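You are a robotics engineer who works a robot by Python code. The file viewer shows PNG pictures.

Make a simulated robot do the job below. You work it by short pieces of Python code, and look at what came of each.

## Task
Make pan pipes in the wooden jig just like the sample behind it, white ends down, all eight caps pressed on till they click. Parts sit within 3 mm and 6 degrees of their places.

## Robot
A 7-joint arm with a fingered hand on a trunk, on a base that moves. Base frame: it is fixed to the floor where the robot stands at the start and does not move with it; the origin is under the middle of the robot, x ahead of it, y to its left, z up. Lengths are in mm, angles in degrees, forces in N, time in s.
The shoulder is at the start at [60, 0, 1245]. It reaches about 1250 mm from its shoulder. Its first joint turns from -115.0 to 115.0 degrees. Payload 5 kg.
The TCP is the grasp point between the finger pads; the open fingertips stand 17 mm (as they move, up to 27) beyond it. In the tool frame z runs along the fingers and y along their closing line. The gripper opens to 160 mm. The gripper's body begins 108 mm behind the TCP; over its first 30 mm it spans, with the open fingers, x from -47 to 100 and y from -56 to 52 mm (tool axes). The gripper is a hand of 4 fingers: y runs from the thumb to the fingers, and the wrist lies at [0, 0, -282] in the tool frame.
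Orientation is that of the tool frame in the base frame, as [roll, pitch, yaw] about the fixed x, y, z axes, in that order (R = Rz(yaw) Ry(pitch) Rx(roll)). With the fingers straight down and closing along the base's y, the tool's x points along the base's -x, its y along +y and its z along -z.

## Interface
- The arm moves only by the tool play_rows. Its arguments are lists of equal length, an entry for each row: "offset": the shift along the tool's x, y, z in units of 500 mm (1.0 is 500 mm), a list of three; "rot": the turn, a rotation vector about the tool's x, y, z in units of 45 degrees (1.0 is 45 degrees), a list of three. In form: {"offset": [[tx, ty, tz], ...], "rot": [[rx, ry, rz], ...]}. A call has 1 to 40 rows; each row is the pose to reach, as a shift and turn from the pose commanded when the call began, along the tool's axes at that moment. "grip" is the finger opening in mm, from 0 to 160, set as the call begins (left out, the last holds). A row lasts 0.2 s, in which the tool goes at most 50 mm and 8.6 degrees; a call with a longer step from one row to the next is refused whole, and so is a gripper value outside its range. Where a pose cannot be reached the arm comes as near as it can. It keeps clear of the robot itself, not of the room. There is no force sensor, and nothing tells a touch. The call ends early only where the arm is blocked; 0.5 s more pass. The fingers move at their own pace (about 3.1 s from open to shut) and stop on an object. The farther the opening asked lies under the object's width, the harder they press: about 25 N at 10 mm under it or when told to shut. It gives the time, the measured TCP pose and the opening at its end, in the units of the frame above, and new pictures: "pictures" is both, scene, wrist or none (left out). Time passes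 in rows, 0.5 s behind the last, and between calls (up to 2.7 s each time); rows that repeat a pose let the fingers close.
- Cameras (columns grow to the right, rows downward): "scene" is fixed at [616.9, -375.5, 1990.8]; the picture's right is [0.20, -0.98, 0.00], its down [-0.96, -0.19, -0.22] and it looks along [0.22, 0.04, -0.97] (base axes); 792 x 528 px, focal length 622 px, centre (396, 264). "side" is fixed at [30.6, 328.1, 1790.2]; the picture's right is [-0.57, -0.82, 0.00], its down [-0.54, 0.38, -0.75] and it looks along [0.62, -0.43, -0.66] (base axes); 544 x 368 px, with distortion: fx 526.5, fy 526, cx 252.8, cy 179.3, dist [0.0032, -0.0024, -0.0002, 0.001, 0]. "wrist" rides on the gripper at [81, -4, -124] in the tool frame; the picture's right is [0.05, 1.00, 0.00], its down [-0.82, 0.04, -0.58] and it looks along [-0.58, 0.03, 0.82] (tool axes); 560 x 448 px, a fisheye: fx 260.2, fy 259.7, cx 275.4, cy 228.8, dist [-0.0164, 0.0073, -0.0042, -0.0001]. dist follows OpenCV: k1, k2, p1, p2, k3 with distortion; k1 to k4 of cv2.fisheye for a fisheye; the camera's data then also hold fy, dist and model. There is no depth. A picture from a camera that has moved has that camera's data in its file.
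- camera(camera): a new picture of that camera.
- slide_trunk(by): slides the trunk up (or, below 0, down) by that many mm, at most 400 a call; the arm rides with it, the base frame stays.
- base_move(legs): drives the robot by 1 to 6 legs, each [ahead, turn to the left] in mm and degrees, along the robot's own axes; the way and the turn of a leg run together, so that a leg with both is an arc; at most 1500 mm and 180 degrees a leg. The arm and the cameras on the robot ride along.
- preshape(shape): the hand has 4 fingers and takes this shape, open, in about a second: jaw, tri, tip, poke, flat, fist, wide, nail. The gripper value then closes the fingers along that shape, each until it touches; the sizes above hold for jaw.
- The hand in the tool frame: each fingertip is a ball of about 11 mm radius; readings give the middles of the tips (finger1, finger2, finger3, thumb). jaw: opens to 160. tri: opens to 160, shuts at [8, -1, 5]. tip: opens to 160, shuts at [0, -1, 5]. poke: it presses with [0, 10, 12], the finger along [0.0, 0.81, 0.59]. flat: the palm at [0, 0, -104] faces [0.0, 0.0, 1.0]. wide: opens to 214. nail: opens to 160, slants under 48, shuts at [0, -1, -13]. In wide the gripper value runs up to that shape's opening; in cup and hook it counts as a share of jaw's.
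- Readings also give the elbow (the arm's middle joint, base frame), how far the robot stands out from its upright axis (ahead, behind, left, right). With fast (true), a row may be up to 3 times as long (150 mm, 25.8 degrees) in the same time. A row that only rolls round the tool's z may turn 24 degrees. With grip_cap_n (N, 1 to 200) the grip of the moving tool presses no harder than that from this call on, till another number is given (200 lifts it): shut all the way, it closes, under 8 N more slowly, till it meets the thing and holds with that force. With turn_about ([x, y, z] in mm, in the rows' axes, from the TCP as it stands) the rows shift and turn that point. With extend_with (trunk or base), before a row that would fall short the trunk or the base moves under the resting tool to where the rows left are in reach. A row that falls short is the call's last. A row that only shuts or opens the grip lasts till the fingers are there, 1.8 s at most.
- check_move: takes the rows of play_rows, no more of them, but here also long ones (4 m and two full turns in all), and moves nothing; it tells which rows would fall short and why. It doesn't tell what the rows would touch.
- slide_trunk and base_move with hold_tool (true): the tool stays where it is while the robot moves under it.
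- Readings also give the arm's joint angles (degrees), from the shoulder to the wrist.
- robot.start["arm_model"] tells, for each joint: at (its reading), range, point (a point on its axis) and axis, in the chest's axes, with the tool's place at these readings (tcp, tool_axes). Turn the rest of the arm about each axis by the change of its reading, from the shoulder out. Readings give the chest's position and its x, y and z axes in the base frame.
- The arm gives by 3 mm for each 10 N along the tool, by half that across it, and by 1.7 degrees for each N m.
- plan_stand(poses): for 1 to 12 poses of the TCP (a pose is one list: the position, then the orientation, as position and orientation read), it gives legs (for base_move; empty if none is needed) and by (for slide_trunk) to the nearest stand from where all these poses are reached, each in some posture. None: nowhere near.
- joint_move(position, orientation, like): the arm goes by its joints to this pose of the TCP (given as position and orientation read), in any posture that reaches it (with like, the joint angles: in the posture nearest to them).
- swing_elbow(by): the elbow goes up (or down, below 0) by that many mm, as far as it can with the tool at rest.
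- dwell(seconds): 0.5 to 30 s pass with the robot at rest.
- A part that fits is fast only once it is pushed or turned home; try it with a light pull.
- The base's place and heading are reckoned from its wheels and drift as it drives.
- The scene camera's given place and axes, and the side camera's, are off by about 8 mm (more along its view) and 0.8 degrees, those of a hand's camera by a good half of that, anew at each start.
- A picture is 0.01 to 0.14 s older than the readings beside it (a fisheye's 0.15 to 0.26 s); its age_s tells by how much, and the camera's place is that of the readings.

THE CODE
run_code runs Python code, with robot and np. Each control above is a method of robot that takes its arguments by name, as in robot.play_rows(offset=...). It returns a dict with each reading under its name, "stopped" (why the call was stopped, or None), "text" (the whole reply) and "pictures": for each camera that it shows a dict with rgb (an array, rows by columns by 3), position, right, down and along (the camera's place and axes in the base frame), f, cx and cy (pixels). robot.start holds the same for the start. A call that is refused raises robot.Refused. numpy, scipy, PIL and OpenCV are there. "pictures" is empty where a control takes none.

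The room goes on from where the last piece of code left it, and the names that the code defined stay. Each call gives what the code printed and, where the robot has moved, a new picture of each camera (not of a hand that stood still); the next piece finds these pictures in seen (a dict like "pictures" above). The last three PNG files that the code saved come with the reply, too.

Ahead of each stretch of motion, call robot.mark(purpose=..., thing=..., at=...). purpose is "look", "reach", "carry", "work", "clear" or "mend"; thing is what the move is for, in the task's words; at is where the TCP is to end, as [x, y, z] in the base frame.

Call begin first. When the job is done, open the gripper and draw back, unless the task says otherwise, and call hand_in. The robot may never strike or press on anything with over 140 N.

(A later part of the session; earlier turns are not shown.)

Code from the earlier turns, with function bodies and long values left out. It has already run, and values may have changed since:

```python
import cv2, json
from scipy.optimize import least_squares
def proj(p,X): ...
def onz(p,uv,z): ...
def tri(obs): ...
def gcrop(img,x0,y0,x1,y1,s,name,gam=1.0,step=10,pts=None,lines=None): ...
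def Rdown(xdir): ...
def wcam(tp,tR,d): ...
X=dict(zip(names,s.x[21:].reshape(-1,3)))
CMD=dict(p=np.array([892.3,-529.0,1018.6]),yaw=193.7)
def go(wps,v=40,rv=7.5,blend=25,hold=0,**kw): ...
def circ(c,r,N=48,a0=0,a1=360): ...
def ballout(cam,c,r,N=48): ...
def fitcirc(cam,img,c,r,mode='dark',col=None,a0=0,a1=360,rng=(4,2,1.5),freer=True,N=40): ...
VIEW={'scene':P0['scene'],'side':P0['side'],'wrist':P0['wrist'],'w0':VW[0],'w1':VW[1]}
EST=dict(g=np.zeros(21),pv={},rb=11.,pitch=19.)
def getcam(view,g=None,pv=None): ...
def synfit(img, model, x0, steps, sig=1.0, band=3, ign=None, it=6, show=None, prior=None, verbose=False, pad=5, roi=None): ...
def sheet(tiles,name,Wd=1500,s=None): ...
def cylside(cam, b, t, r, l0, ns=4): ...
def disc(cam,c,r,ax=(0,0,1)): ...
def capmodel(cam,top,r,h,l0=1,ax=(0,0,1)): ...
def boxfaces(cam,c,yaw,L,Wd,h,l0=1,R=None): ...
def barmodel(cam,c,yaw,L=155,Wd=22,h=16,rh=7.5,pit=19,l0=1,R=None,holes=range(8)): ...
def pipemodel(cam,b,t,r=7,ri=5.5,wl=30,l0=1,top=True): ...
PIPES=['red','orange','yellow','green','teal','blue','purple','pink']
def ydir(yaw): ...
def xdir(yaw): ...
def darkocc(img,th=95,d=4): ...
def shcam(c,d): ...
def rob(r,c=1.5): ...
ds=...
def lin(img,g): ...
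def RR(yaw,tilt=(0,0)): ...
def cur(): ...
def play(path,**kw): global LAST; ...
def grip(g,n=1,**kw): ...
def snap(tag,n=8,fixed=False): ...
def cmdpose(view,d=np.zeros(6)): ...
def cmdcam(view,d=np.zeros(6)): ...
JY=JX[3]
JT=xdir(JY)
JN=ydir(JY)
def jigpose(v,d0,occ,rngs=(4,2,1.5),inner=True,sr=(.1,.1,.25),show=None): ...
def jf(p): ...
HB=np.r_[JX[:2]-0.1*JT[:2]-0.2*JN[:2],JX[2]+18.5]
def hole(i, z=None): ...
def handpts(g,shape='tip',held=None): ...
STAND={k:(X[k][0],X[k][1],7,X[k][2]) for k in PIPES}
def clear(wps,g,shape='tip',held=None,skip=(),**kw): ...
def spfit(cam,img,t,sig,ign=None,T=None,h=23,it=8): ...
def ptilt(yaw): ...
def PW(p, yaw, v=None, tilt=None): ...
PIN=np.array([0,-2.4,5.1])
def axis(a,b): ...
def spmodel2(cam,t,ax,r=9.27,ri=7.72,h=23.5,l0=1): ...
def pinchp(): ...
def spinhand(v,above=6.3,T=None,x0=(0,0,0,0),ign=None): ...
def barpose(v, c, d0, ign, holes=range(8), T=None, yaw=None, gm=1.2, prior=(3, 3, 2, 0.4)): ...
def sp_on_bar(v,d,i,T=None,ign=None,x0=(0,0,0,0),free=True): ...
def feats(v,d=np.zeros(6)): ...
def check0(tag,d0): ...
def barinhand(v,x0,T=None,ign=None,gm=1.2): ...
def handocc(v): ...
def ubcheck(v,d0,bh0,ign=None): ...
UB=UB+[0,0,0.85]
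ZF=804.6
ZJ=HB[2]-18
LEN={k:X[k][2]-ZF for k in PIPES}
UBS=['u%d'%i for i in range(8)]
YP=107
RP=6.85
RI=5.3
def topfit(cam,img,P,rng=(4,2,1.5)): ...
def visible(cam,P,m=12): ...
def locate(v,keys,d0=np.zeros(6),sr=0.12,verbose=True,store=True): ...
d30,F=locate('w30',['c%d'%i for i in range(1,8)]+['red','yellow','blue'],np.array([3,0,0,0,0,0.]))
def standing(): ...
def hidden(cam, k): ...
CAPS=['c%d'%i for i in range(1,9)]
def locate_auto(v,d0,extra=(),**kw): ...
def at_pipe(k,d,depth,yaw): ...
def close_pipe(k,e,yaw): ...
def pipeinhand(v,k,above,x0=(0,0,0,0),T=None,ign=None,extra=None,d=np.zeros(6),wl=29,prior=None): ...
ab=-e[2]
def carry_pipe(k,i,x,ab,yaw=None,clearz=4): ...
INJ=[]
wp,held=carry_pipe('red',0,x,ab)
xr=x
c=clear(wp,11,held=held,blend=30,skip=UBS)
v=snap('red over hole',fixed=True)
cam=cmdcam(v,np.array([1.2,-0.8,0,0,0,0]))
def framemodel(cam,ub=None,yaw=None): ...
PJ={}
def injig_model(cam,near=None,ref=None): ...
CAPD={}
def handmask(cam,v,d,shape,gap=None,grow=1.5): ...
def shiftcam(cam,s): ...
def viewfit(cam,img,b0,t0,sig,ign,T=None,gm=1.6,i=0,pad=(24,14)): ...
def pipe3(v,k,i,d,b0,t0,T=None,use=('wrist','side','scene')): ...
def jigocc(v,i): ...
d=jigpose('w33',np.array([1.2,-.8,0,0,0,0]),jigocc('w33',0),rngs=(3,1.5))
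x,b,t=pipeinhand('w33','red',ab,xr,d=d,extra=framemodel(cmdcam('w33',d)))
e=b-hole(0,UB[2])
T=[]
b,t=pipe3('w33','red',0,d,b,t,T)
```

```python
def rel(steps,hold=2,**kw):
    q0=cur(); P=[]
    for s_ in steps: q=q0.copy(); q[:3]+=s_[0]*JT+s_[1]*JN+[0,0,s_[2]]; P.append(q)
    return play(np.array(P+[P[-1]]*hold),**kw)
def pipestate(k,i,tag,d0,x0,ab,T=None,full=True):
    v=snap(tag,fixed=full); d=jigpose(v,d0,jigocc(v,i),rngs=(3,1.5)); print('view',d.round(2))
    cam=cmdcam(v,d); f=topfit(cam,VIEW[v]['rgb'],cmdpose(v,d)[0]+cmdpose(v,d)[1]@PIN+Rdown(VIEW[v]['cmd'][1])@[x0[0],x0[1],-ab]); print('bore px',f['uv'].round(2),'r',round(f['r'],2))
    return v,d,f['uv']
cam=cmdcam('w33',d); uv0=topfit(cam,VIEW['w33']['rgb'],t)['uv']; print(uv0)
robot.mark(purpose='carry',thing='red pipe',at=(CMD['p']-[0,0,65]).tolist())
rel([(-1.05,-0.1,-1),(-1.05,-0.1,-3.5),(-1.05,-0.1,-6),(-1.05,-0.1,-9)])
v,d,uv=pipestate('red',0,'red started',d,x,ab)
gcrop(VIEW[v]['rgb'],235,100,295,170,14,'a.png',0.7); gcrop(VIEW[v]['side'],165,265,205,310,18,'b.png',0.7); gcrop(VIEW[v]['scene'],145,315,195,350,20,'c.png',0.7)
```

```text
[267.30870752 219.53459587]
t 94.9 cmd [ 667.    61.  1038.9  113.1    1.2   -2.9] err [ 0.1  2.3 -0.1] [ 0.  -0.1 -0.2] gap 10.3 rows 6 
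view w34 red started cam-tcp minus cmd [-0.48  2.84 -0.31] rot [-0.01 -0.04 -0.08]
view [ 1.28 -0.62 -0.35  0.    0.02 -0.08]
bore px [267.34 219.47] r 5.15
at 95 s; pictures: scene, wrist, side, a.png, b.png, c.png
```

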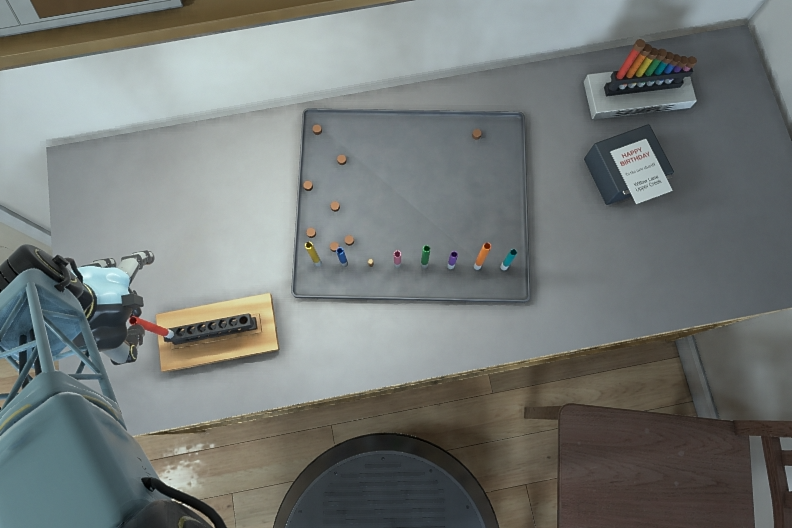

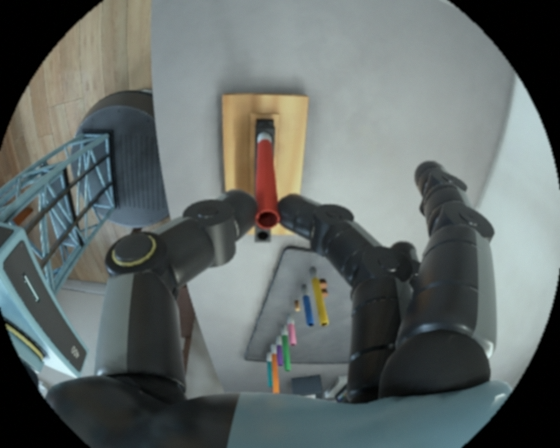

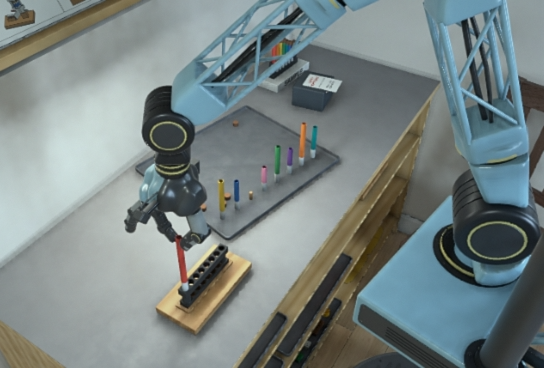

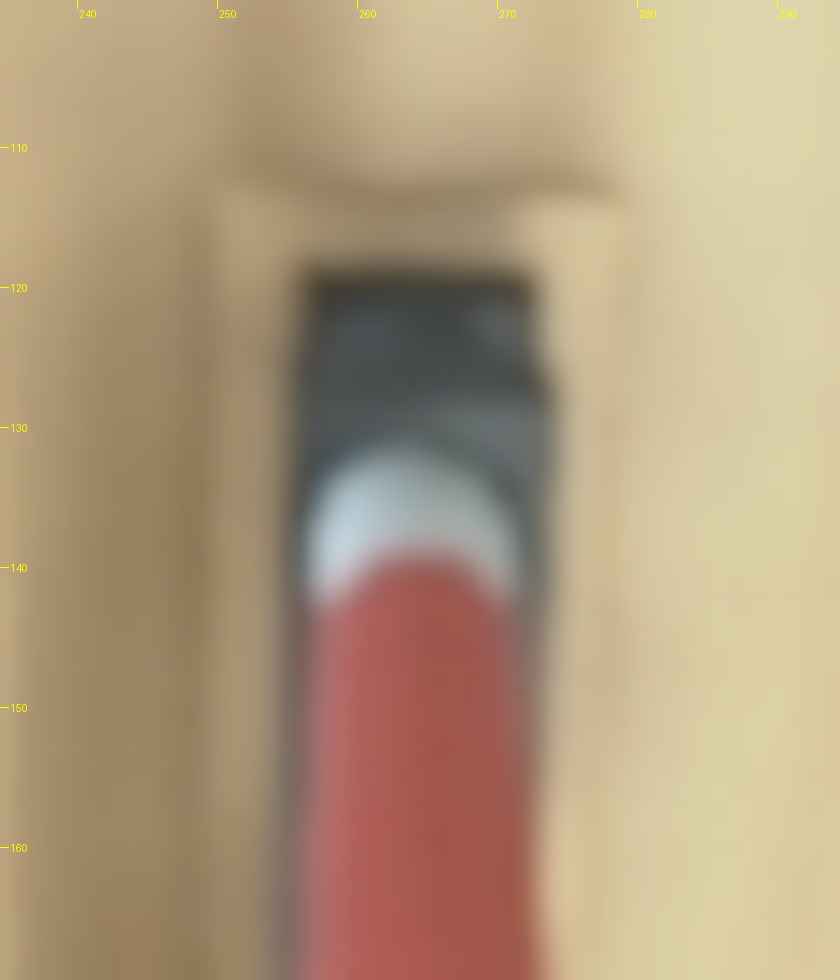

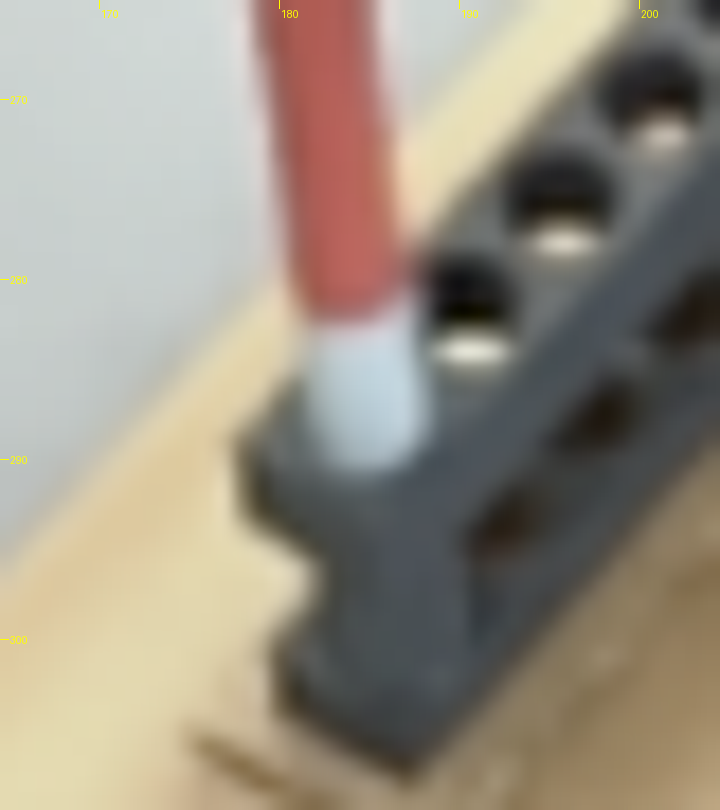

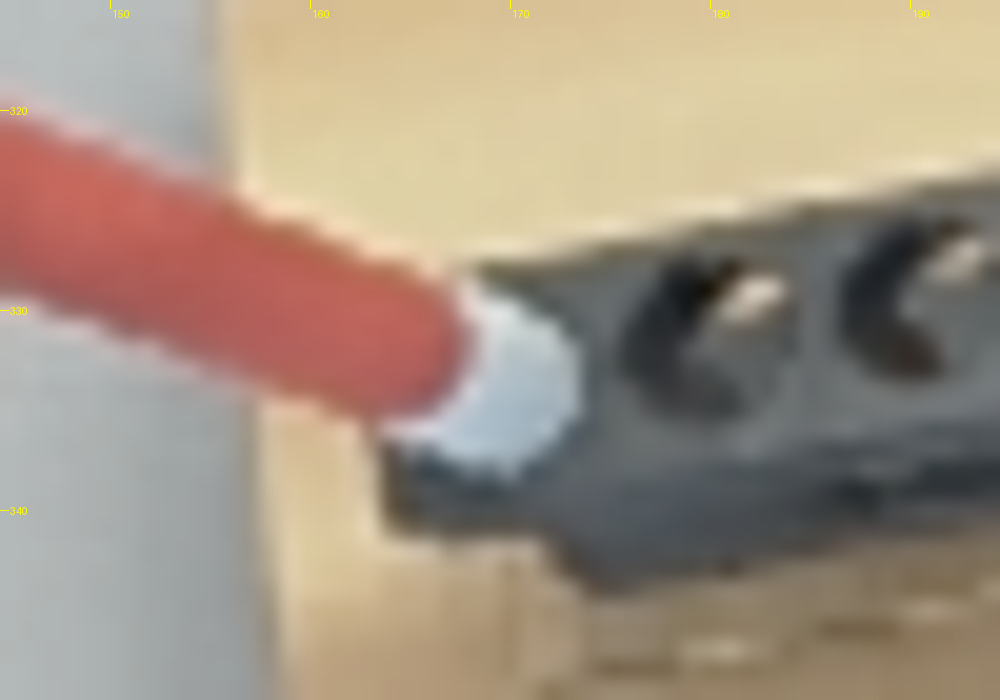

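```python
def feed(dz,t_=0,n_=0,step=6):
    n=int(np.ceil(abs(dz)/step)); return rel([(t_,n_,-dz*(j+1)/n) for j in range(n)])
def borepx(v,x0=None):
    c=wcam(np.zeros(3),np.eye(3),EST['g'][12:18]); return None
feed(17,0,0.3)
v,d,uv=pipestate('red',0,'red in spacer',d,x,ab)
if np.linalg.norm(uv-uv0)<1.2 and d[2]<1.8:
    feed(24)
    v,d,uv=pipestate('red',0,'red in lower bar',d,x,ab)
gcrop(VIEW[v]['rgb'],220,100,320,260,7,'a.png',0.7); gcrop(VIEW[v]['side'],160,235,235,320,12,'b.png',0.7)
```

```text
t 96.1 cmd [ 667.2   61.1 1021.9  113.1    1.2   -2.9] err [-0.9  2.2 -0.7] [ 0.  -0.1 -0.2] gap 10.3 rows 5 
view w35 red in spacer cam-tcp minus cmd [ 0.48  2.58 -1.63] rot [ 0.03 -0.07 -0.1 ]
view [ 1.08 -1.22  0.42 -0.03 -0.01 -0.03]
bore px [267.27 219.48] r 5.15
t 97.5 cmd [667.2  61.1 997.9 113.1   1.2  -2.9] err [0.2 2.5 1.2] [-0.   0.  -0.2] gap 10.3 rows 6 
view w36 red in lower bar cam-tcp minus cmd [ 0.62  1.57 -0.66] rot [-0.08  0.02 -0.07]
view [ 0.76 -1.06  1.07 -0.02  0.01 -0.14]
bore px [267.2  219.36] r 5.11
at 98 s; pictures: scene, wrist, side, a.png, b.png
```

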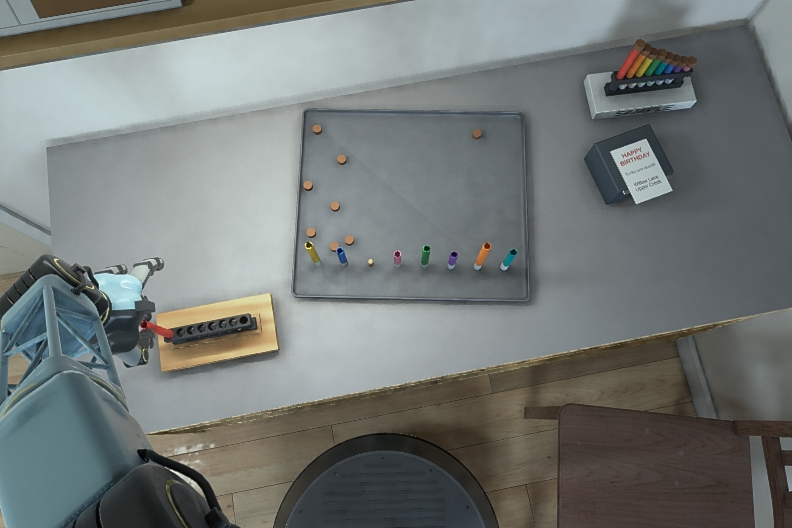

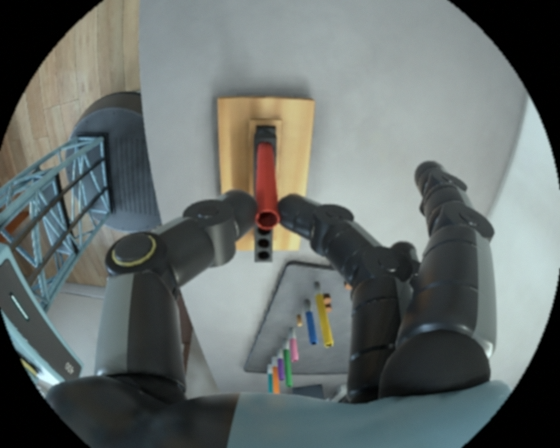

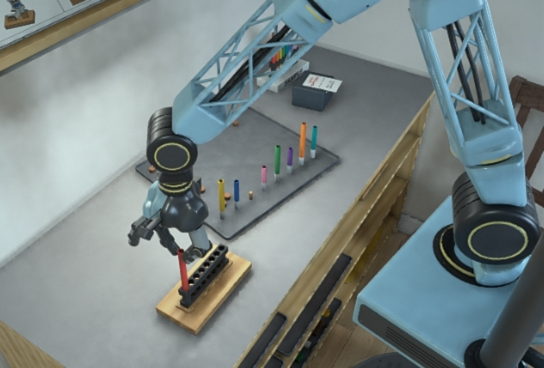

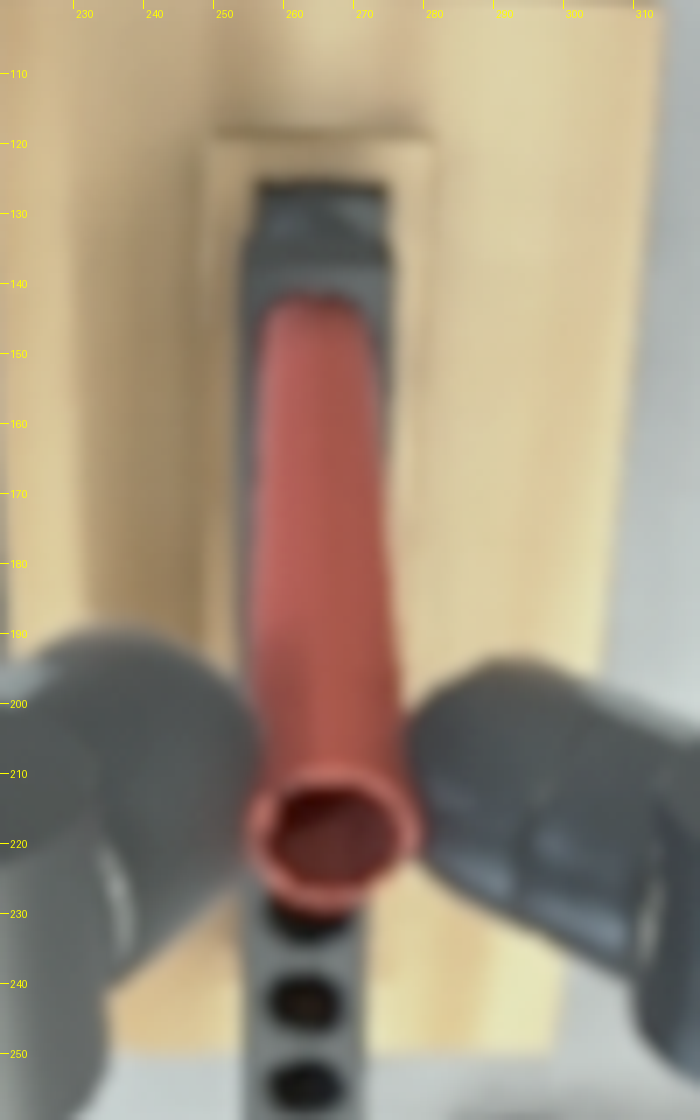

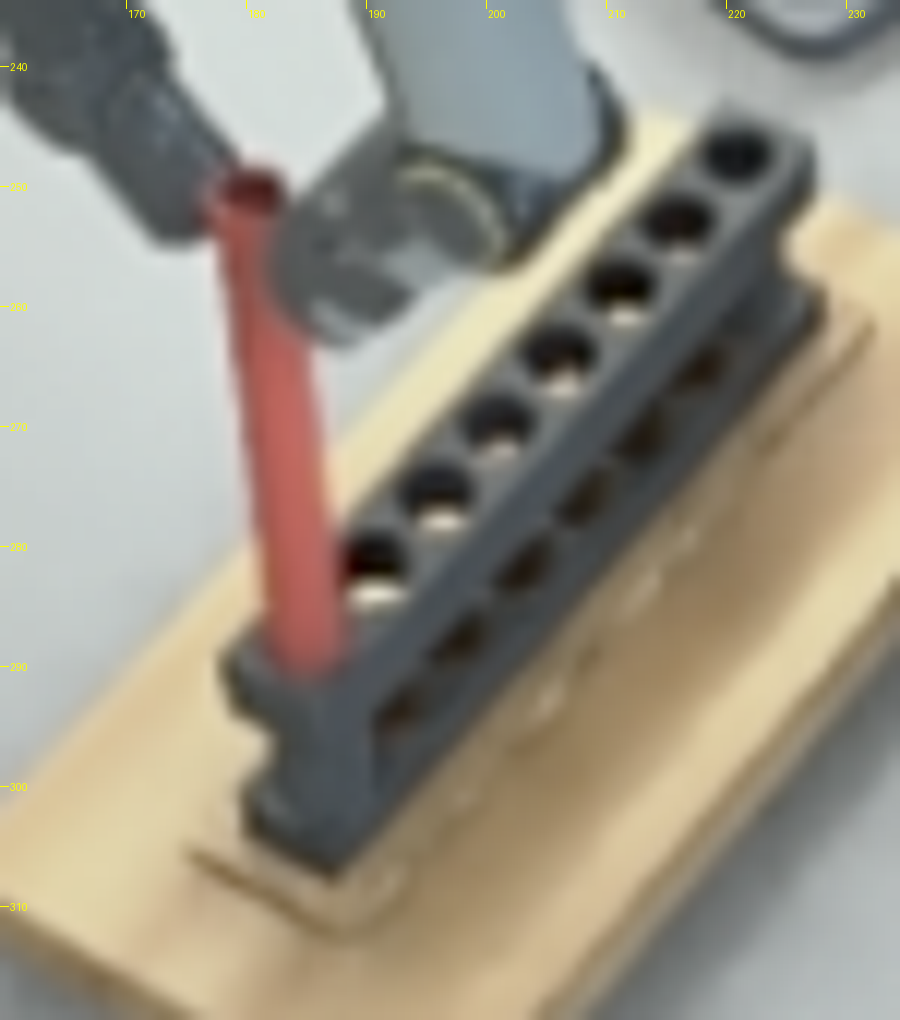

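```python
feed(15,0,0.2)
v,d,uv=pipestate('red',0,'red home',d,x,ab)
assert np.linalg.norm(uv-uv0)<2.5
robot.mark(purpose='clear',thing='red pipe',at=CMD['p'].tolist())
r=grip(32,3)
v=snap('red released',fixed=True); d=jigpose(v,d,jigocc(v,0),rngs=(3,1.5)); cam=cmdcam(v,d)
def seated(v,k,d):
    i=PIPES.index(k); P0_=hole(i,ZJ+LEN[k]); cam=cmdcam(v,d); f=topfit(cam,VIEW[v]['rgb'],P0_); obs=[(cam,f['uv'])]
    e=f['c']-P0_; print(k,'top if home: t,n',np.round([e@JT,e@JN],2),'r',round(f['r'],2))
    for nm,c2 in(('side',shiftcam(shcam(getcam('side'),ds),(0.1,0.1))),('scene',getcam('scene'))):
        u=proj(c2,P0_)[0]
        if handmask(c2,v,d,VIEW[v][nm].shape,grow=3)[int(round(u[1])),int(round(u[0]))]: continue
        g=fitcirc(c2,VIEW[v][nm],f['c'],RI,'dark',rng=(1.5,1,1)); P,er=tri([obs[0],(c2,g['uv'])]); e=P-P0_; print(' with',nm,np.round([e@JT,e@JN,e[2]],2),er)
    return f['c']
top=seated(v,'red',d); PJ['red']=(hole(0,ZJ),top); INJ.append('red'); STAND['Jred']=(*hole(0)[:2],7,ZJ+LEN['red'])
gcrop(VIEW[v]['rgb'],220,100,320,280,6,'a.png',0.7); gcrop(VIEW[v]['side'],160,235,235,320,12,'b.png',0.7)
```

```text
t 98.6 cmd [667.4  61.2 982.9 113.1   1.2  -2.9] err [-0.8  3.   0.9] [-0.1 -0.  -0.2] gap 11.3 rows 5 
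view w37 red home cam-tcp minus cmd [-0.52  3.25  0.37] rot [-0.1   0.01 -0.06]
view [ 0.72 -0.3   1.51 -0.01  0.01 -0.14]
bore px [267.82 220.17] r 5.19
t 100.8 cmd [667.4  61.2 982.9 113.1   1.2  -2.9] err [-0.8  3.1  0.7] [ 0.  -0.1 -0.3] gap 32.3 rows 3 
view w38 red released cam-tcp minus cmd [-0.52  3.28  0.26] rot [-0.09  0.01 -0.06]
red top if home: t,n [-1.01  0.24] r 5.33
 with side [-0.29  0.02  0.35] [array([-0.4, -0.7]), array([ 0. , -0.2])]
at 101 s; pictures: scene, wrist, side, a.png, b.png
```

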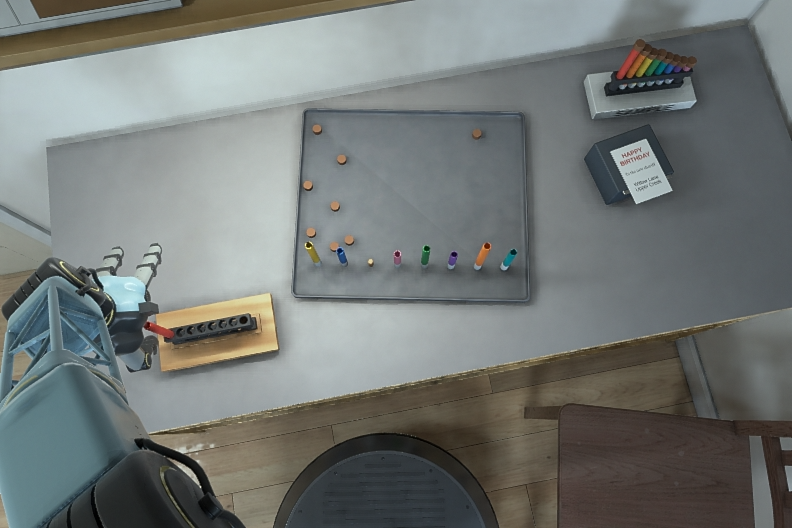

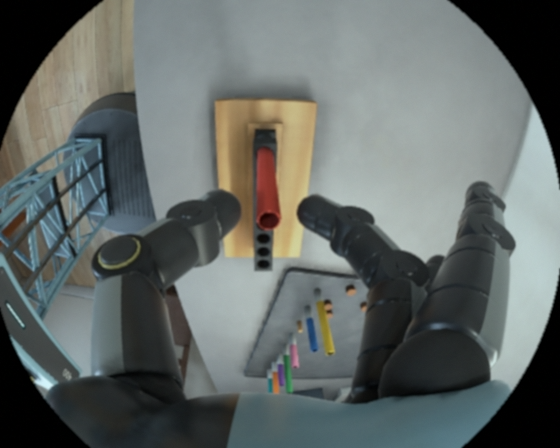

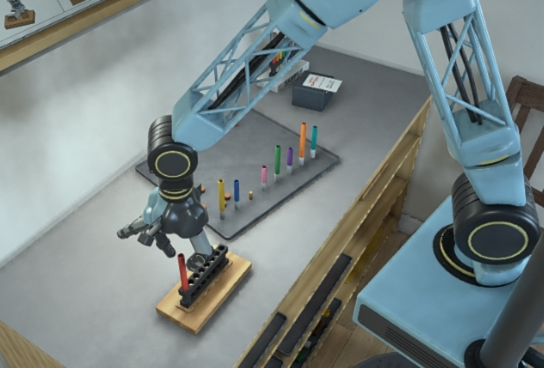

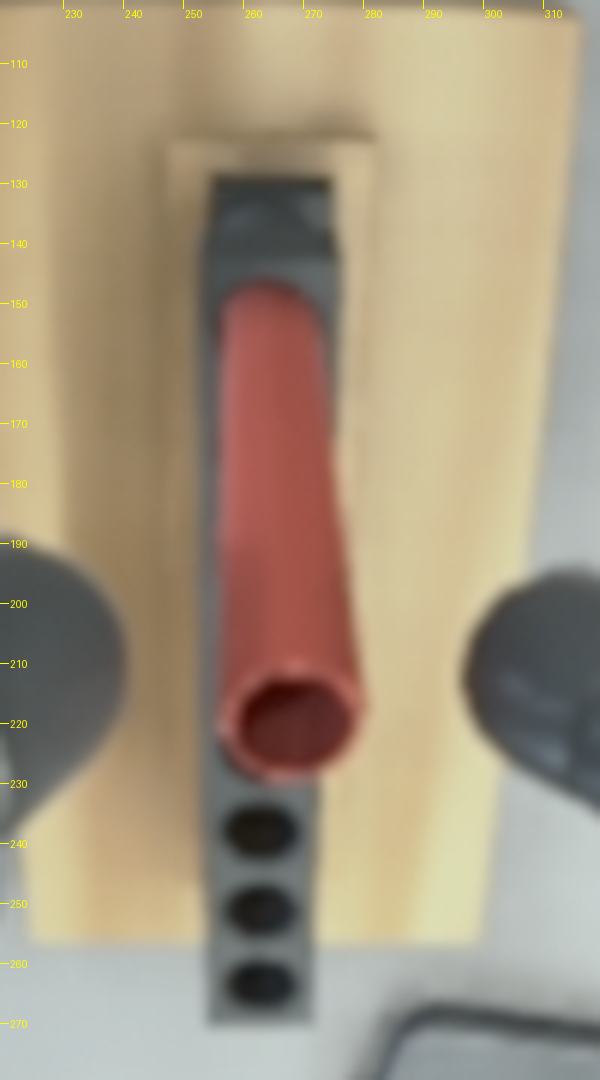

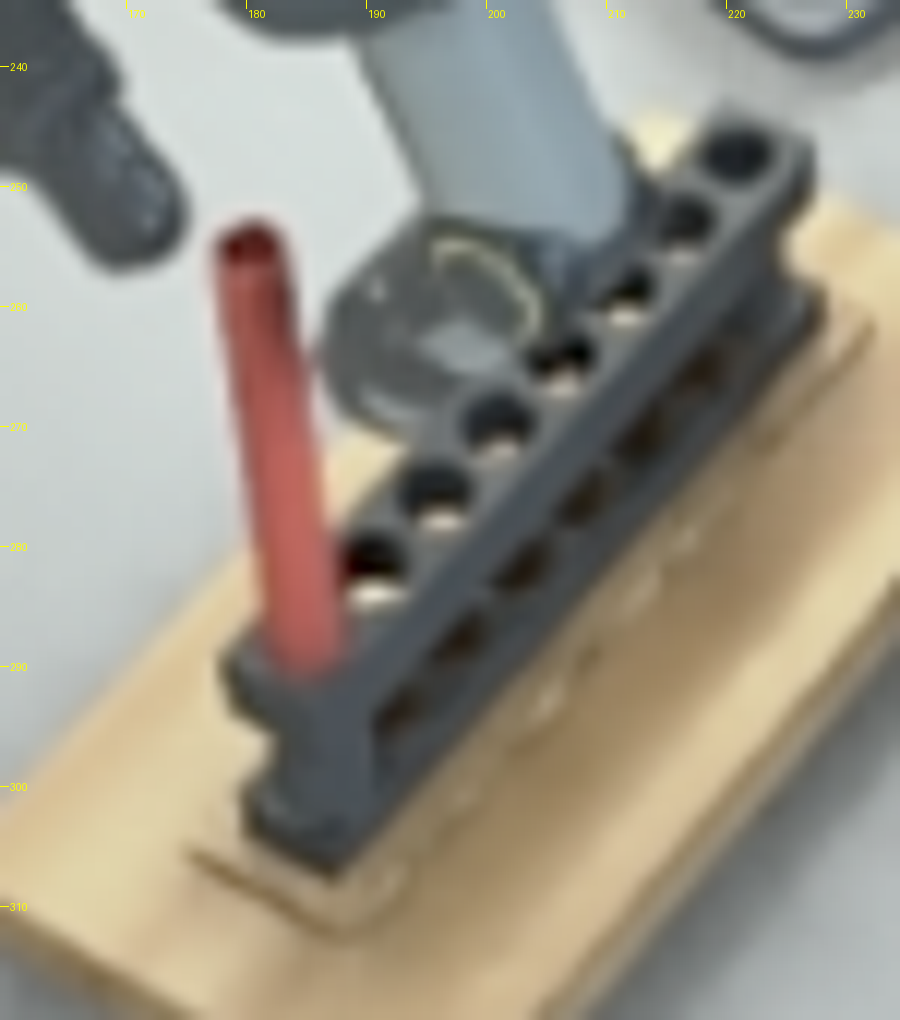

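```python
STAND['peg_red']=(*X['red'][:2],5,ZF+25)
DT=np.array([2.2,-1.3,-1.2,0,0,0])
def pick_pipe(k,depth=10,yaw=YP):
    P=X[k]; p0=pinchp(); zt=max([s_[3] for kk,s_ in STAND.items() if kk[0]=='J'])
    hov=P+[0,0,18]-DT[:3]; zc=max([X[j][2] for j in standing()])+30
    wp=[PW(p0+[0,0,26],CMD['yaw'],20)]
    mid=np.r_[(hov-ydir(101)*12+xdir(101)*45)[:2],max(zc,hov[2]+25)]
    wp+=[PW(mid,yaw),PW(hov+[0,0,12],yaw,25),PW(hov,yaw,14)]
    assert clear(wp[:1],32,blend=30,skip=UBS)>2
    assert clear(wp,32,blend=30,skip=UBS+[k,'J'+INJ[-1]]+['J'+j for j in INJ if abs(PIPES.index(j)-PIPES.index(INJ[-1]))==1])>10
    assert clear(wp,32,blend=30,skip=UBS)>2
    robot.mark(purpose='reach',thing=k+' pipe',at=(P-[0,0,depth-5]).tolist())
    go(wp,blend=30,hold=1)
    v=snap('over '+k,4); cam=cmdcam(v,DT); f=topfit(cam,VIEW[v]['rgb'],P,rng=(7,4,2,1.5)); e=f['c']-P; print('seen',e.round(1),round(f['r'],2),round(f['rms'],2))
    if not(np.linalg.norm(e)<5 and abs(f['r']-RI)<0.6 and f['rms']<0.5):
        gcrop(VIEW[v]['rgb'],190,60,370,260,6,'a.png',0.8,lines=[f['ring']]); raise RuntimeError('pipe not where expected')
    d0=DT.copy(); d0[:2]-=e[:2]
    d,e=at_pipe(k,d0,depth,yaw); assert np.abs(e[:2]).max()<3.5
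    r=close_pipe(k,e,yaw); assert 8<r['finger_gap']<14
    v=snap('grip '+k); ab=-e[2]; T=[]; x,b,t=pipeinhand(v,k,ab,(0.4,-1.5,0.5,-.5),T=T); sheet(T,'c.png',s=6)
    return x,ab
def carry_pipe(k,x,ab,clearz=4,yaw=None):
    i=PIPES.index(k); yaw=JY if yaw is None else yaw
    STAND.pop(k); STAND['peg_'+k]=(*X[k][:2],5,ZF+25); L=LEN[k]; p0=pinchp(); y0=CMD['yaw']; dj=np.array([1.2,-0.7,0.5])
    hov=hole(i,UB[2]+clearz)-Rdown(yaw)@[x[2]+0.3,x[3]-0.6,L-ab]-dj
    Rp=RR(y0,ptilt(y0)); held=[np.r_[PIN+Rp.T@[0,0,-s_],7] for s_ in np.arange(0,L-ab-6,5)]
    zt=max([X[j][2] for j in standing() if X[j][1]>X[k][1]]+[0]); z1=max(p0[2]+75,zt+28)
    side=np.r_[(hov+JN*48-JT*18)[:2],max(hov[2]+22,z1 if z1<hov[2]+45 else 0)]
    wp=[PW(p0+[0,0,50],y0,14),PW(np.r_[(p0-ydir(101)*42+xdir(101)*10)[:2],z1],y0,32),PW(side,yaw,40),PW(hov+[0,0,16],yaw,20),PW(hov,yaw,8)]
    return wp,held
def bring(k,x,ab,yaw=None):
    wp,held=carry_pipe(k,x,ab,yaw=yaw); i=PIPES.index(k); nb=['J'+PIPES[j] for j in(i-1,i+1) if 0<=j<8]
    assert clear(wp,11,held=held,blend=20,skip=UBS+['peg_'+k]+nb)>8
    assert clear(wp,11,held=held,blend=20,skip=['peg_'+k])>2
    robot.mark(purpose='carry',thing=k+' pipe',at=(wp[-1][0][:3]-[0,0,64]).tolist())
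    go(wp,blend=20,hold=2); return over_hole(k,x,ab,np.array([1.2,-.7,.5,0,0,0]))
def over_hole(k,x,ab,d):
    i=PIPES.index(k); v=snap(k+' over hole',fixed=True); d=jigpose(v,d,jigocc(v,i),rngs=(4,2,1.5)); print('view',d.round(2)); cam=cmdcam(v,d)
    x,b,t=pipeinhand(v,k,ab,x,d=d,extra=framemodel(cam)+injig_model(cam,False,81)); e=b-hole(i,UB[2]); print('wrist only',np.round([e@JT,e@JN,e[2]],2))
    T=[]; b,t=pipe3(v,k,i,d,b,t,T); sheet(T,'a.png',s=4)
    uv0=topfit(cam,VIEW[v]['rgb'],t)['uv']
    u=proj(cam,hole(i,UB[2]))[0].astype(int); gcrop(VIEW[v]['rgb'],u[0]-35,u[1]-45,u[0]+35,u[1]+35,12,'b.png',0.7,lines=[proj(cam,circ(hole(j,UB[2]),7.55)) for j in range(8)])
    return dict(k=k,i=i,x=x,ab=ab,d=d,b=b,t=t,uv0=uv0,v=v)
x,ab=pick_pipe('pink',8)
st=bring('pink',x,ab)
```

```text
clearance {'Jred': 4, 'shelf': 195, 'yellow': 233, 'blue': 291}
clearance {'green': 37, 'yellow': 42, 'blue': 68, 'peg_red': 78}
clearance {'Jred': 4, 'pink': 12, 'green': 37, 'yellow': 42}
t 104.4 cmd [ 895.4 -304.1  911.5  107.     0.9   -3. ] err [-0.1  1.8 -0.9] [0.1 0.  0.2] gap 32.4 rows 17 
view w39 over pink cam-tcp minus cmd [-0.05  2.22 -1.71] rot [-0.07  0.03  0.18]
seen [-1.7  1.6  0. ] 5.03 0.08
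t 105.5 cmd [ 893.9 -303.   885.5  107.     0.9   -3. ] err [-0.3  2.8  1.1] [-0.   0.   0.2] gap 32.4 rows 5 
view w40 at pink cam-tcp minus cmd [-0.    3.01 -0.57] rot [-0.05 -0.08  0.22]
w40 offset [ 1.67 -1.04 -0.85 -0.18  0.16  0.28] {'c2': [-0.3, 0.3], 'c4': [-0.5, 0.1], 'c6': [-0.3, 0.1], 'green': [0.2, -0.2], 'blue': [0.0, -0.7], 'pink': [0.4, 0.7]}
pipe top from pinch [-1.43  1.36 -7.65]
t 106.0 cmd [ 895.8 -304.4  885.5  107.     0.9   -3. ] err [-0.2  2.8  1.6] [-0.   0.   0.2] gap 32.4 rows 1 
t 108.4 cmd [ 895.8 -304.4  885.5  107.     0.9   -3. ] err [-0.5  3.5  1. ] [-0.   0.   0.2] gap 9.9 rows 3 
[[29.5, 102.4, 0.4], [0.3, 12.9, 6.7], [-29.9, 99.7, 2.9], [-0.7, -19.1, 4.0]]
view w41 grip pink cam-tcp minus cmd [0.11 2.4  0.23] rot [-0.06 -0.06  0.17]
pink top [-0.26 -2.04] foot [-1.8  -0.64] [0.06 0.06 0.21 0.12] 5.7
clearance {'green': 34, 'peg_red': 39, 'yellow': 40, 'blue': 41}
clearance {'u7': 6, 'u6': 7, 'u5': 20, 'green': 34}
t 112.1 cmd [718.7 -58.5 967.9 113.1   1.2  -2.9] err [-1.3  2.   0.3] [ 0.2  0.4 -0.1] gap 9.7 rows 18 
view w42 pink over hole cam-tcp minus cmd [ 0.09  2.82 -1.39] rot [0.11 0.2  0.18]
view [ 0.32 -0.06 -0.21 -0.01  0.05  0.09]
pink top [-0.23 -1.55] foot [-0.54 -1.49] [0.06 0.06 0.14 0.11] 7.7
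wrist only [ 1.89 -0.81  3.3 ]
wrist [-0.71 -1.05 -0.66  0.59 -0.31  0.54 29.39] [0.05 0.1  0.08 0.19 0.06 0.07 0.55] 5.8
side [-0.02  0.49 -0.2   0.91  0.99  7.4  29.03] [0.06 0.07 0.39 0.6  0.8  1.51 1.25] 9.4
scene [-0.1  -0.02  0.05 -0.01 -0.01 -0.   29.  ] [0.07 0.07 3.87 3.84 3.8  3.8  2.  ] 6.6
FOOT t,n,z [ 1.43 -0.12  3.69] lean deg t,n [ 0.17 -0.28] sd [0.22 0.37 0.83 0.29 0.54 0.86] res [ 0.1  0.3  0.   0.1  0.   0.6 -0.1 -0.1 -1.1 -4.1  0.2  0.1  0.2 -0. ]
at 112 s; pictures: scene, wrist, side, c.png, a.png, b.png
```

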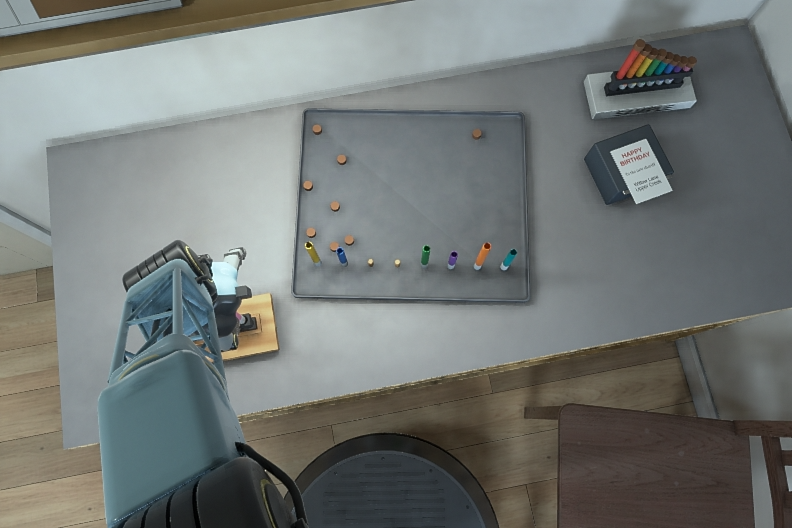

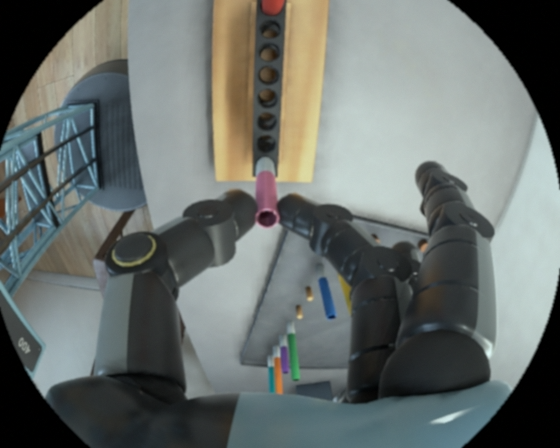

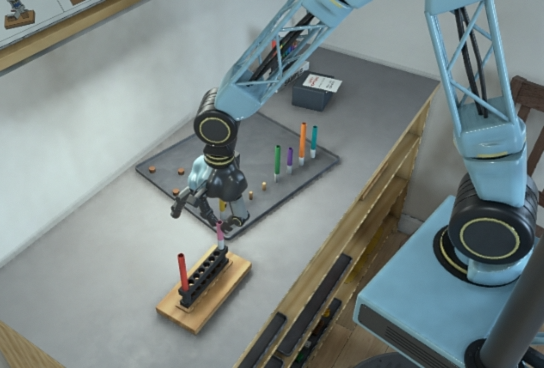

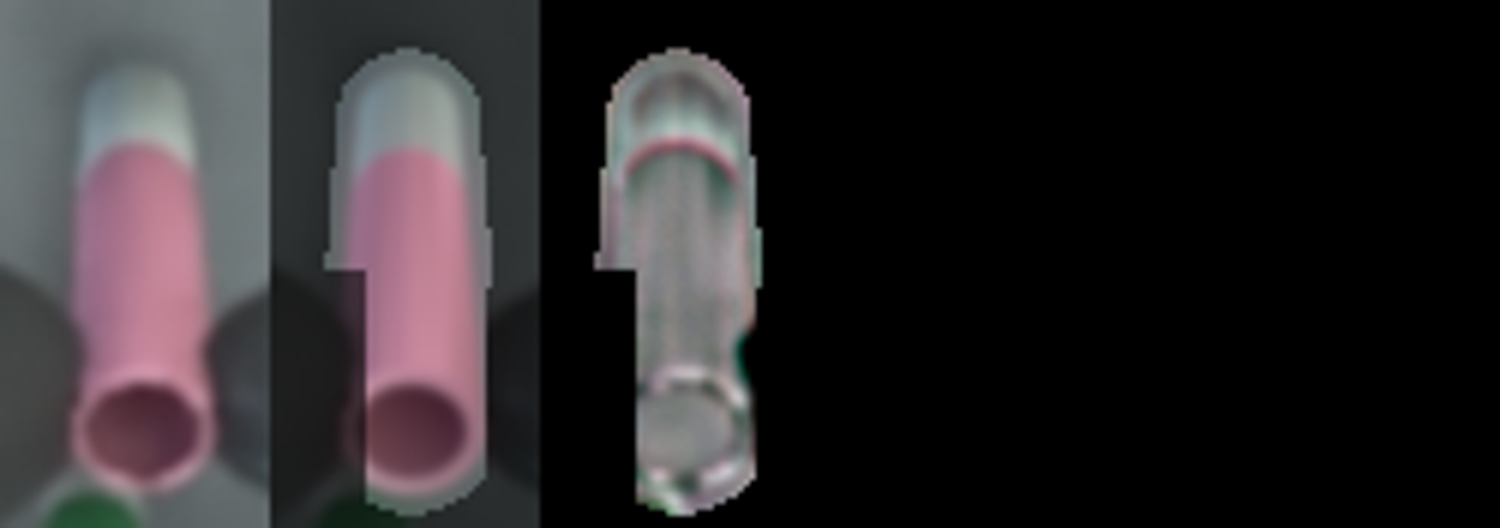

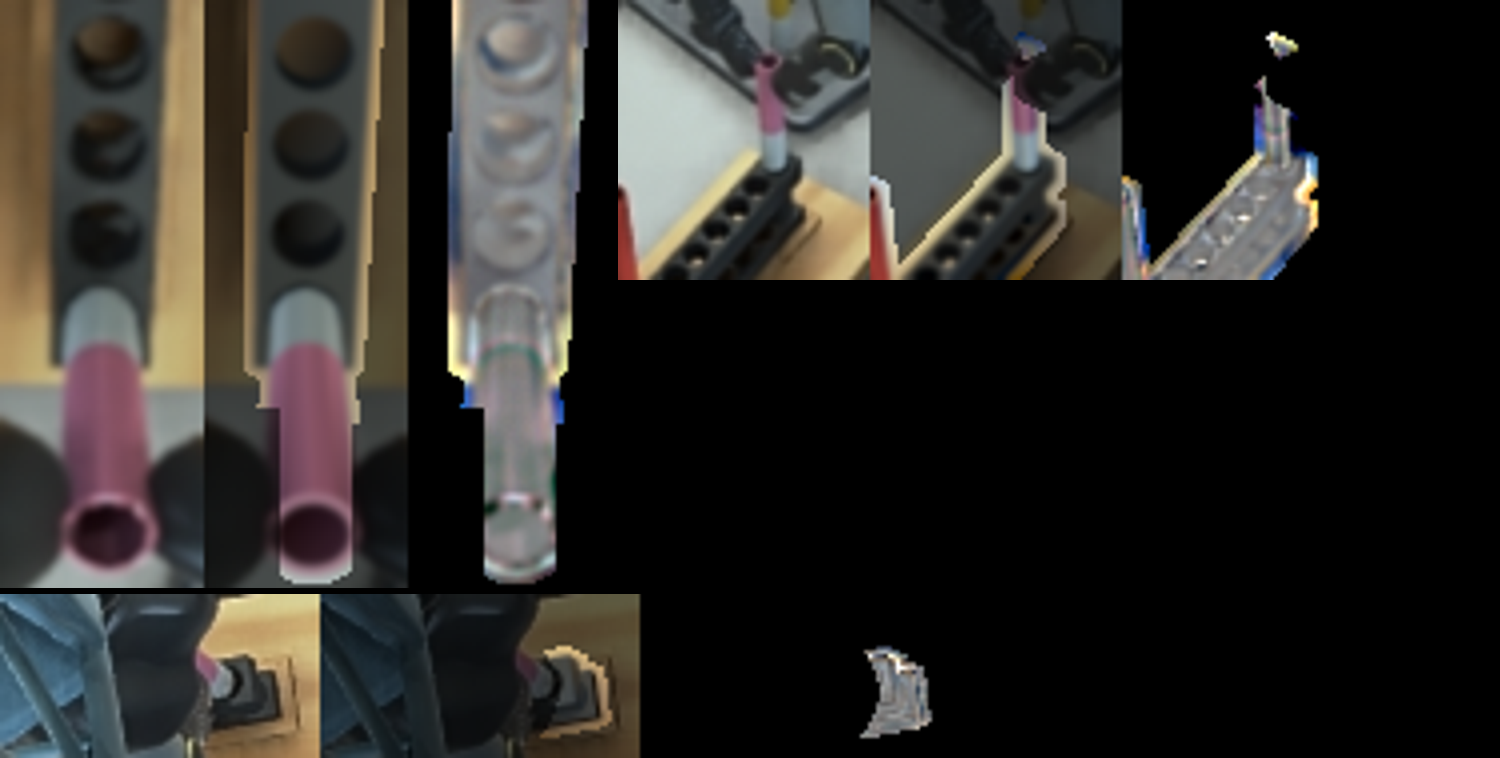

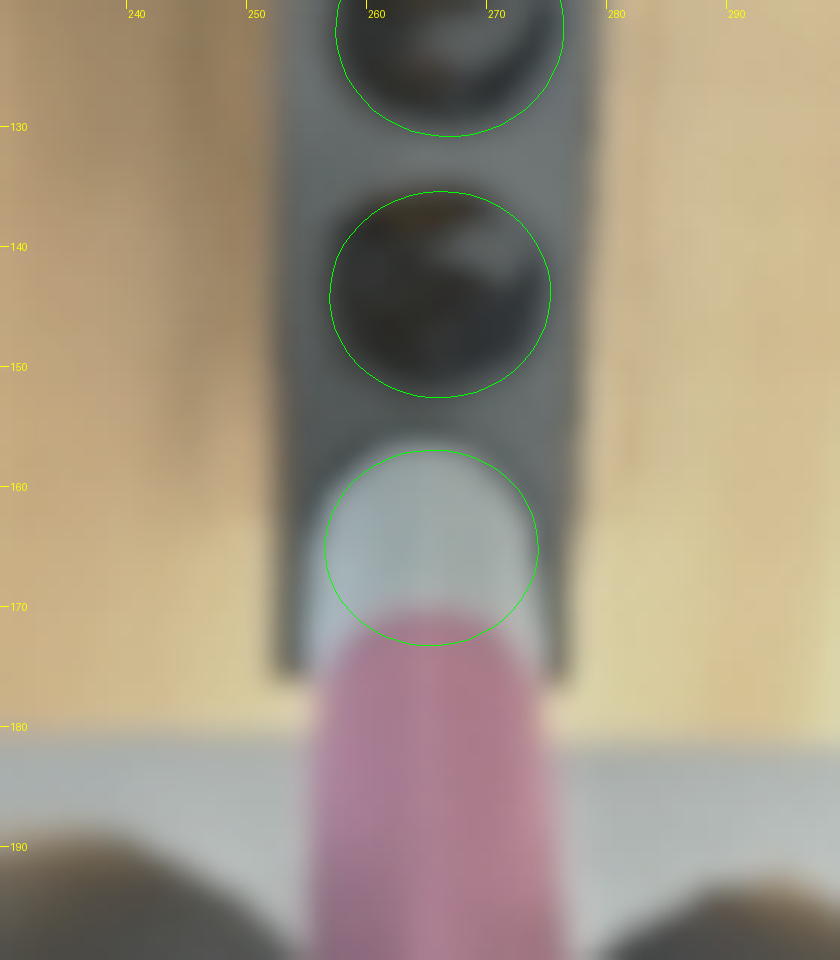

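```python
def look(st,tag):
    v=snap(st['k']+' '+tag,fixed=True); d=jigpose(v,st['d'],jigocc(v,st['i']),rngs=(3,1.5)); cam=cmdcam(v,d)
    tp,tR=cmdpose(v,d); P=tp+tR@PIN+Rdown(VIEW[v]['cmd'][1])@[st['x'][0],st['x'][1],-st['ab']]
    f=topfit(cam,VIEW[v]['rgb'],P); sl=f['uv']-st['uv0']; depth=UB[2]-(P[2]-LEN[st['k']])
    print('view',d.round(2),'bore shift px',sl.round(2),'r',round(f['r'],2),'depth',round(depth,1)); return v,d,sl,f,depth
def insert(st,corr=None):
    k,i=st['k'],st['i']; e=st['b']-hole(i,UB[2]); ct,cn=(-e@JT,-e@JN) if corr is None else corr; h=e[2]
    robot.mark(purpose='carry',thing=k+' pipe',at=(CMD['p']+ct*JT+cn*JN-[0,0,h+59.5]).tolist())
    rel([(ct,cn,-0.5),(ct,cn,-h+0.5),(ct,cn,-h-2),(ct,cn,-h-4.5)])
    v,d,sl,f,depth=look(st,'started')
    ok=np.linalg.norm(sl)<1.0 and d[2]-st['d'][2]<1.8 and abs(f['r']-RI)<0.5
    if ok:
        feed(59.7-depth,step=8); v,d,sl,f,depth=look(st,'home')
        ok=np.linalg.norm(sl)<2.5 and depth>57.5 and abs(f['r']-RI)<0.5
    if ok: v=release(st,d)
    u=proj(cmdcam(v,d),hole(i,UB[2]))[0].astype(int); gcrop(VIEW[v]['rgb'],215,max(0,u[1]-90),325,290,6,'a.png',0.7); gcrop(VIEW[v]['side'],160,215,245,320,11,'b.png',0.7)
    print('OK' if ok else 'CHECK'); return ok
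def release(st,d):
    k,i=st['k'],st['i']; robot.mark(purpose='clear',thing=k+' pipe',at=CMD['p'].tolist())
    grip(32,2); v=snap(k+' released',fixed=True)
    top=seated(v,k,d); PJ[k]=(hole(i,ZJ),top); INJ.append(k); STAND['J'+k]=(*hole(i)[:2],7,ZJ+LEN[k]); return v
insert(st)
```

```text
t 113.4 cmd [719.4 -59.7 959.7 113.1   1.2  -2.9] err [-0.6  1.2  0.1] [ 0.2  0.4 -0.1] gap 9.4 rows 6 
view w43 pink started cam-tcp minus cmd [0.88 2.45 0.09] rot [0.14 0.31 0.19]
view [ 0.3  -0.5   0.95 -0.    0.05  0.08] bore shift px [0.8  0.05] r 5.24 depth 3.7
t 115.3 cmd [719.4 -59.7 903.7 113.1   1.2  -2.9] err [0.5 1.9 1.5] [ 0.2 -0.1  0.1] gap 9.4 rows 9 
view w44 pink home cam-tcp minus cmd [-0.62  2.13  0.22] rot [ 0.11 -0.15  0.11]
view [ 0.67  0.28  1.13 -0.03  0.08  0.07] bore shift px [ 0.78 -0.03] r 5.22 depth 59.5
t 117.3 cmd [719.4 -59.7 903.7 113.1   1.2  -2.9] err [0.5 1.9 1.5] [ 0.2 -0.1  0.1] gap 30.6 rows 2 
view w45 pink released cam-tcp minus cmd [-0.61  2.15  0.22] rot [ 0.11 -0.16  0.11]
pink top if home: t,n [ 0.74 -0.43] r 5.3
 with side [ 1.63 -0.67  0.98] [array([-0.3, -0.4]), array([-0. , -0.1])]
OK
at 117 s; pictures: scene, wrist, side, a.png, b.png
```

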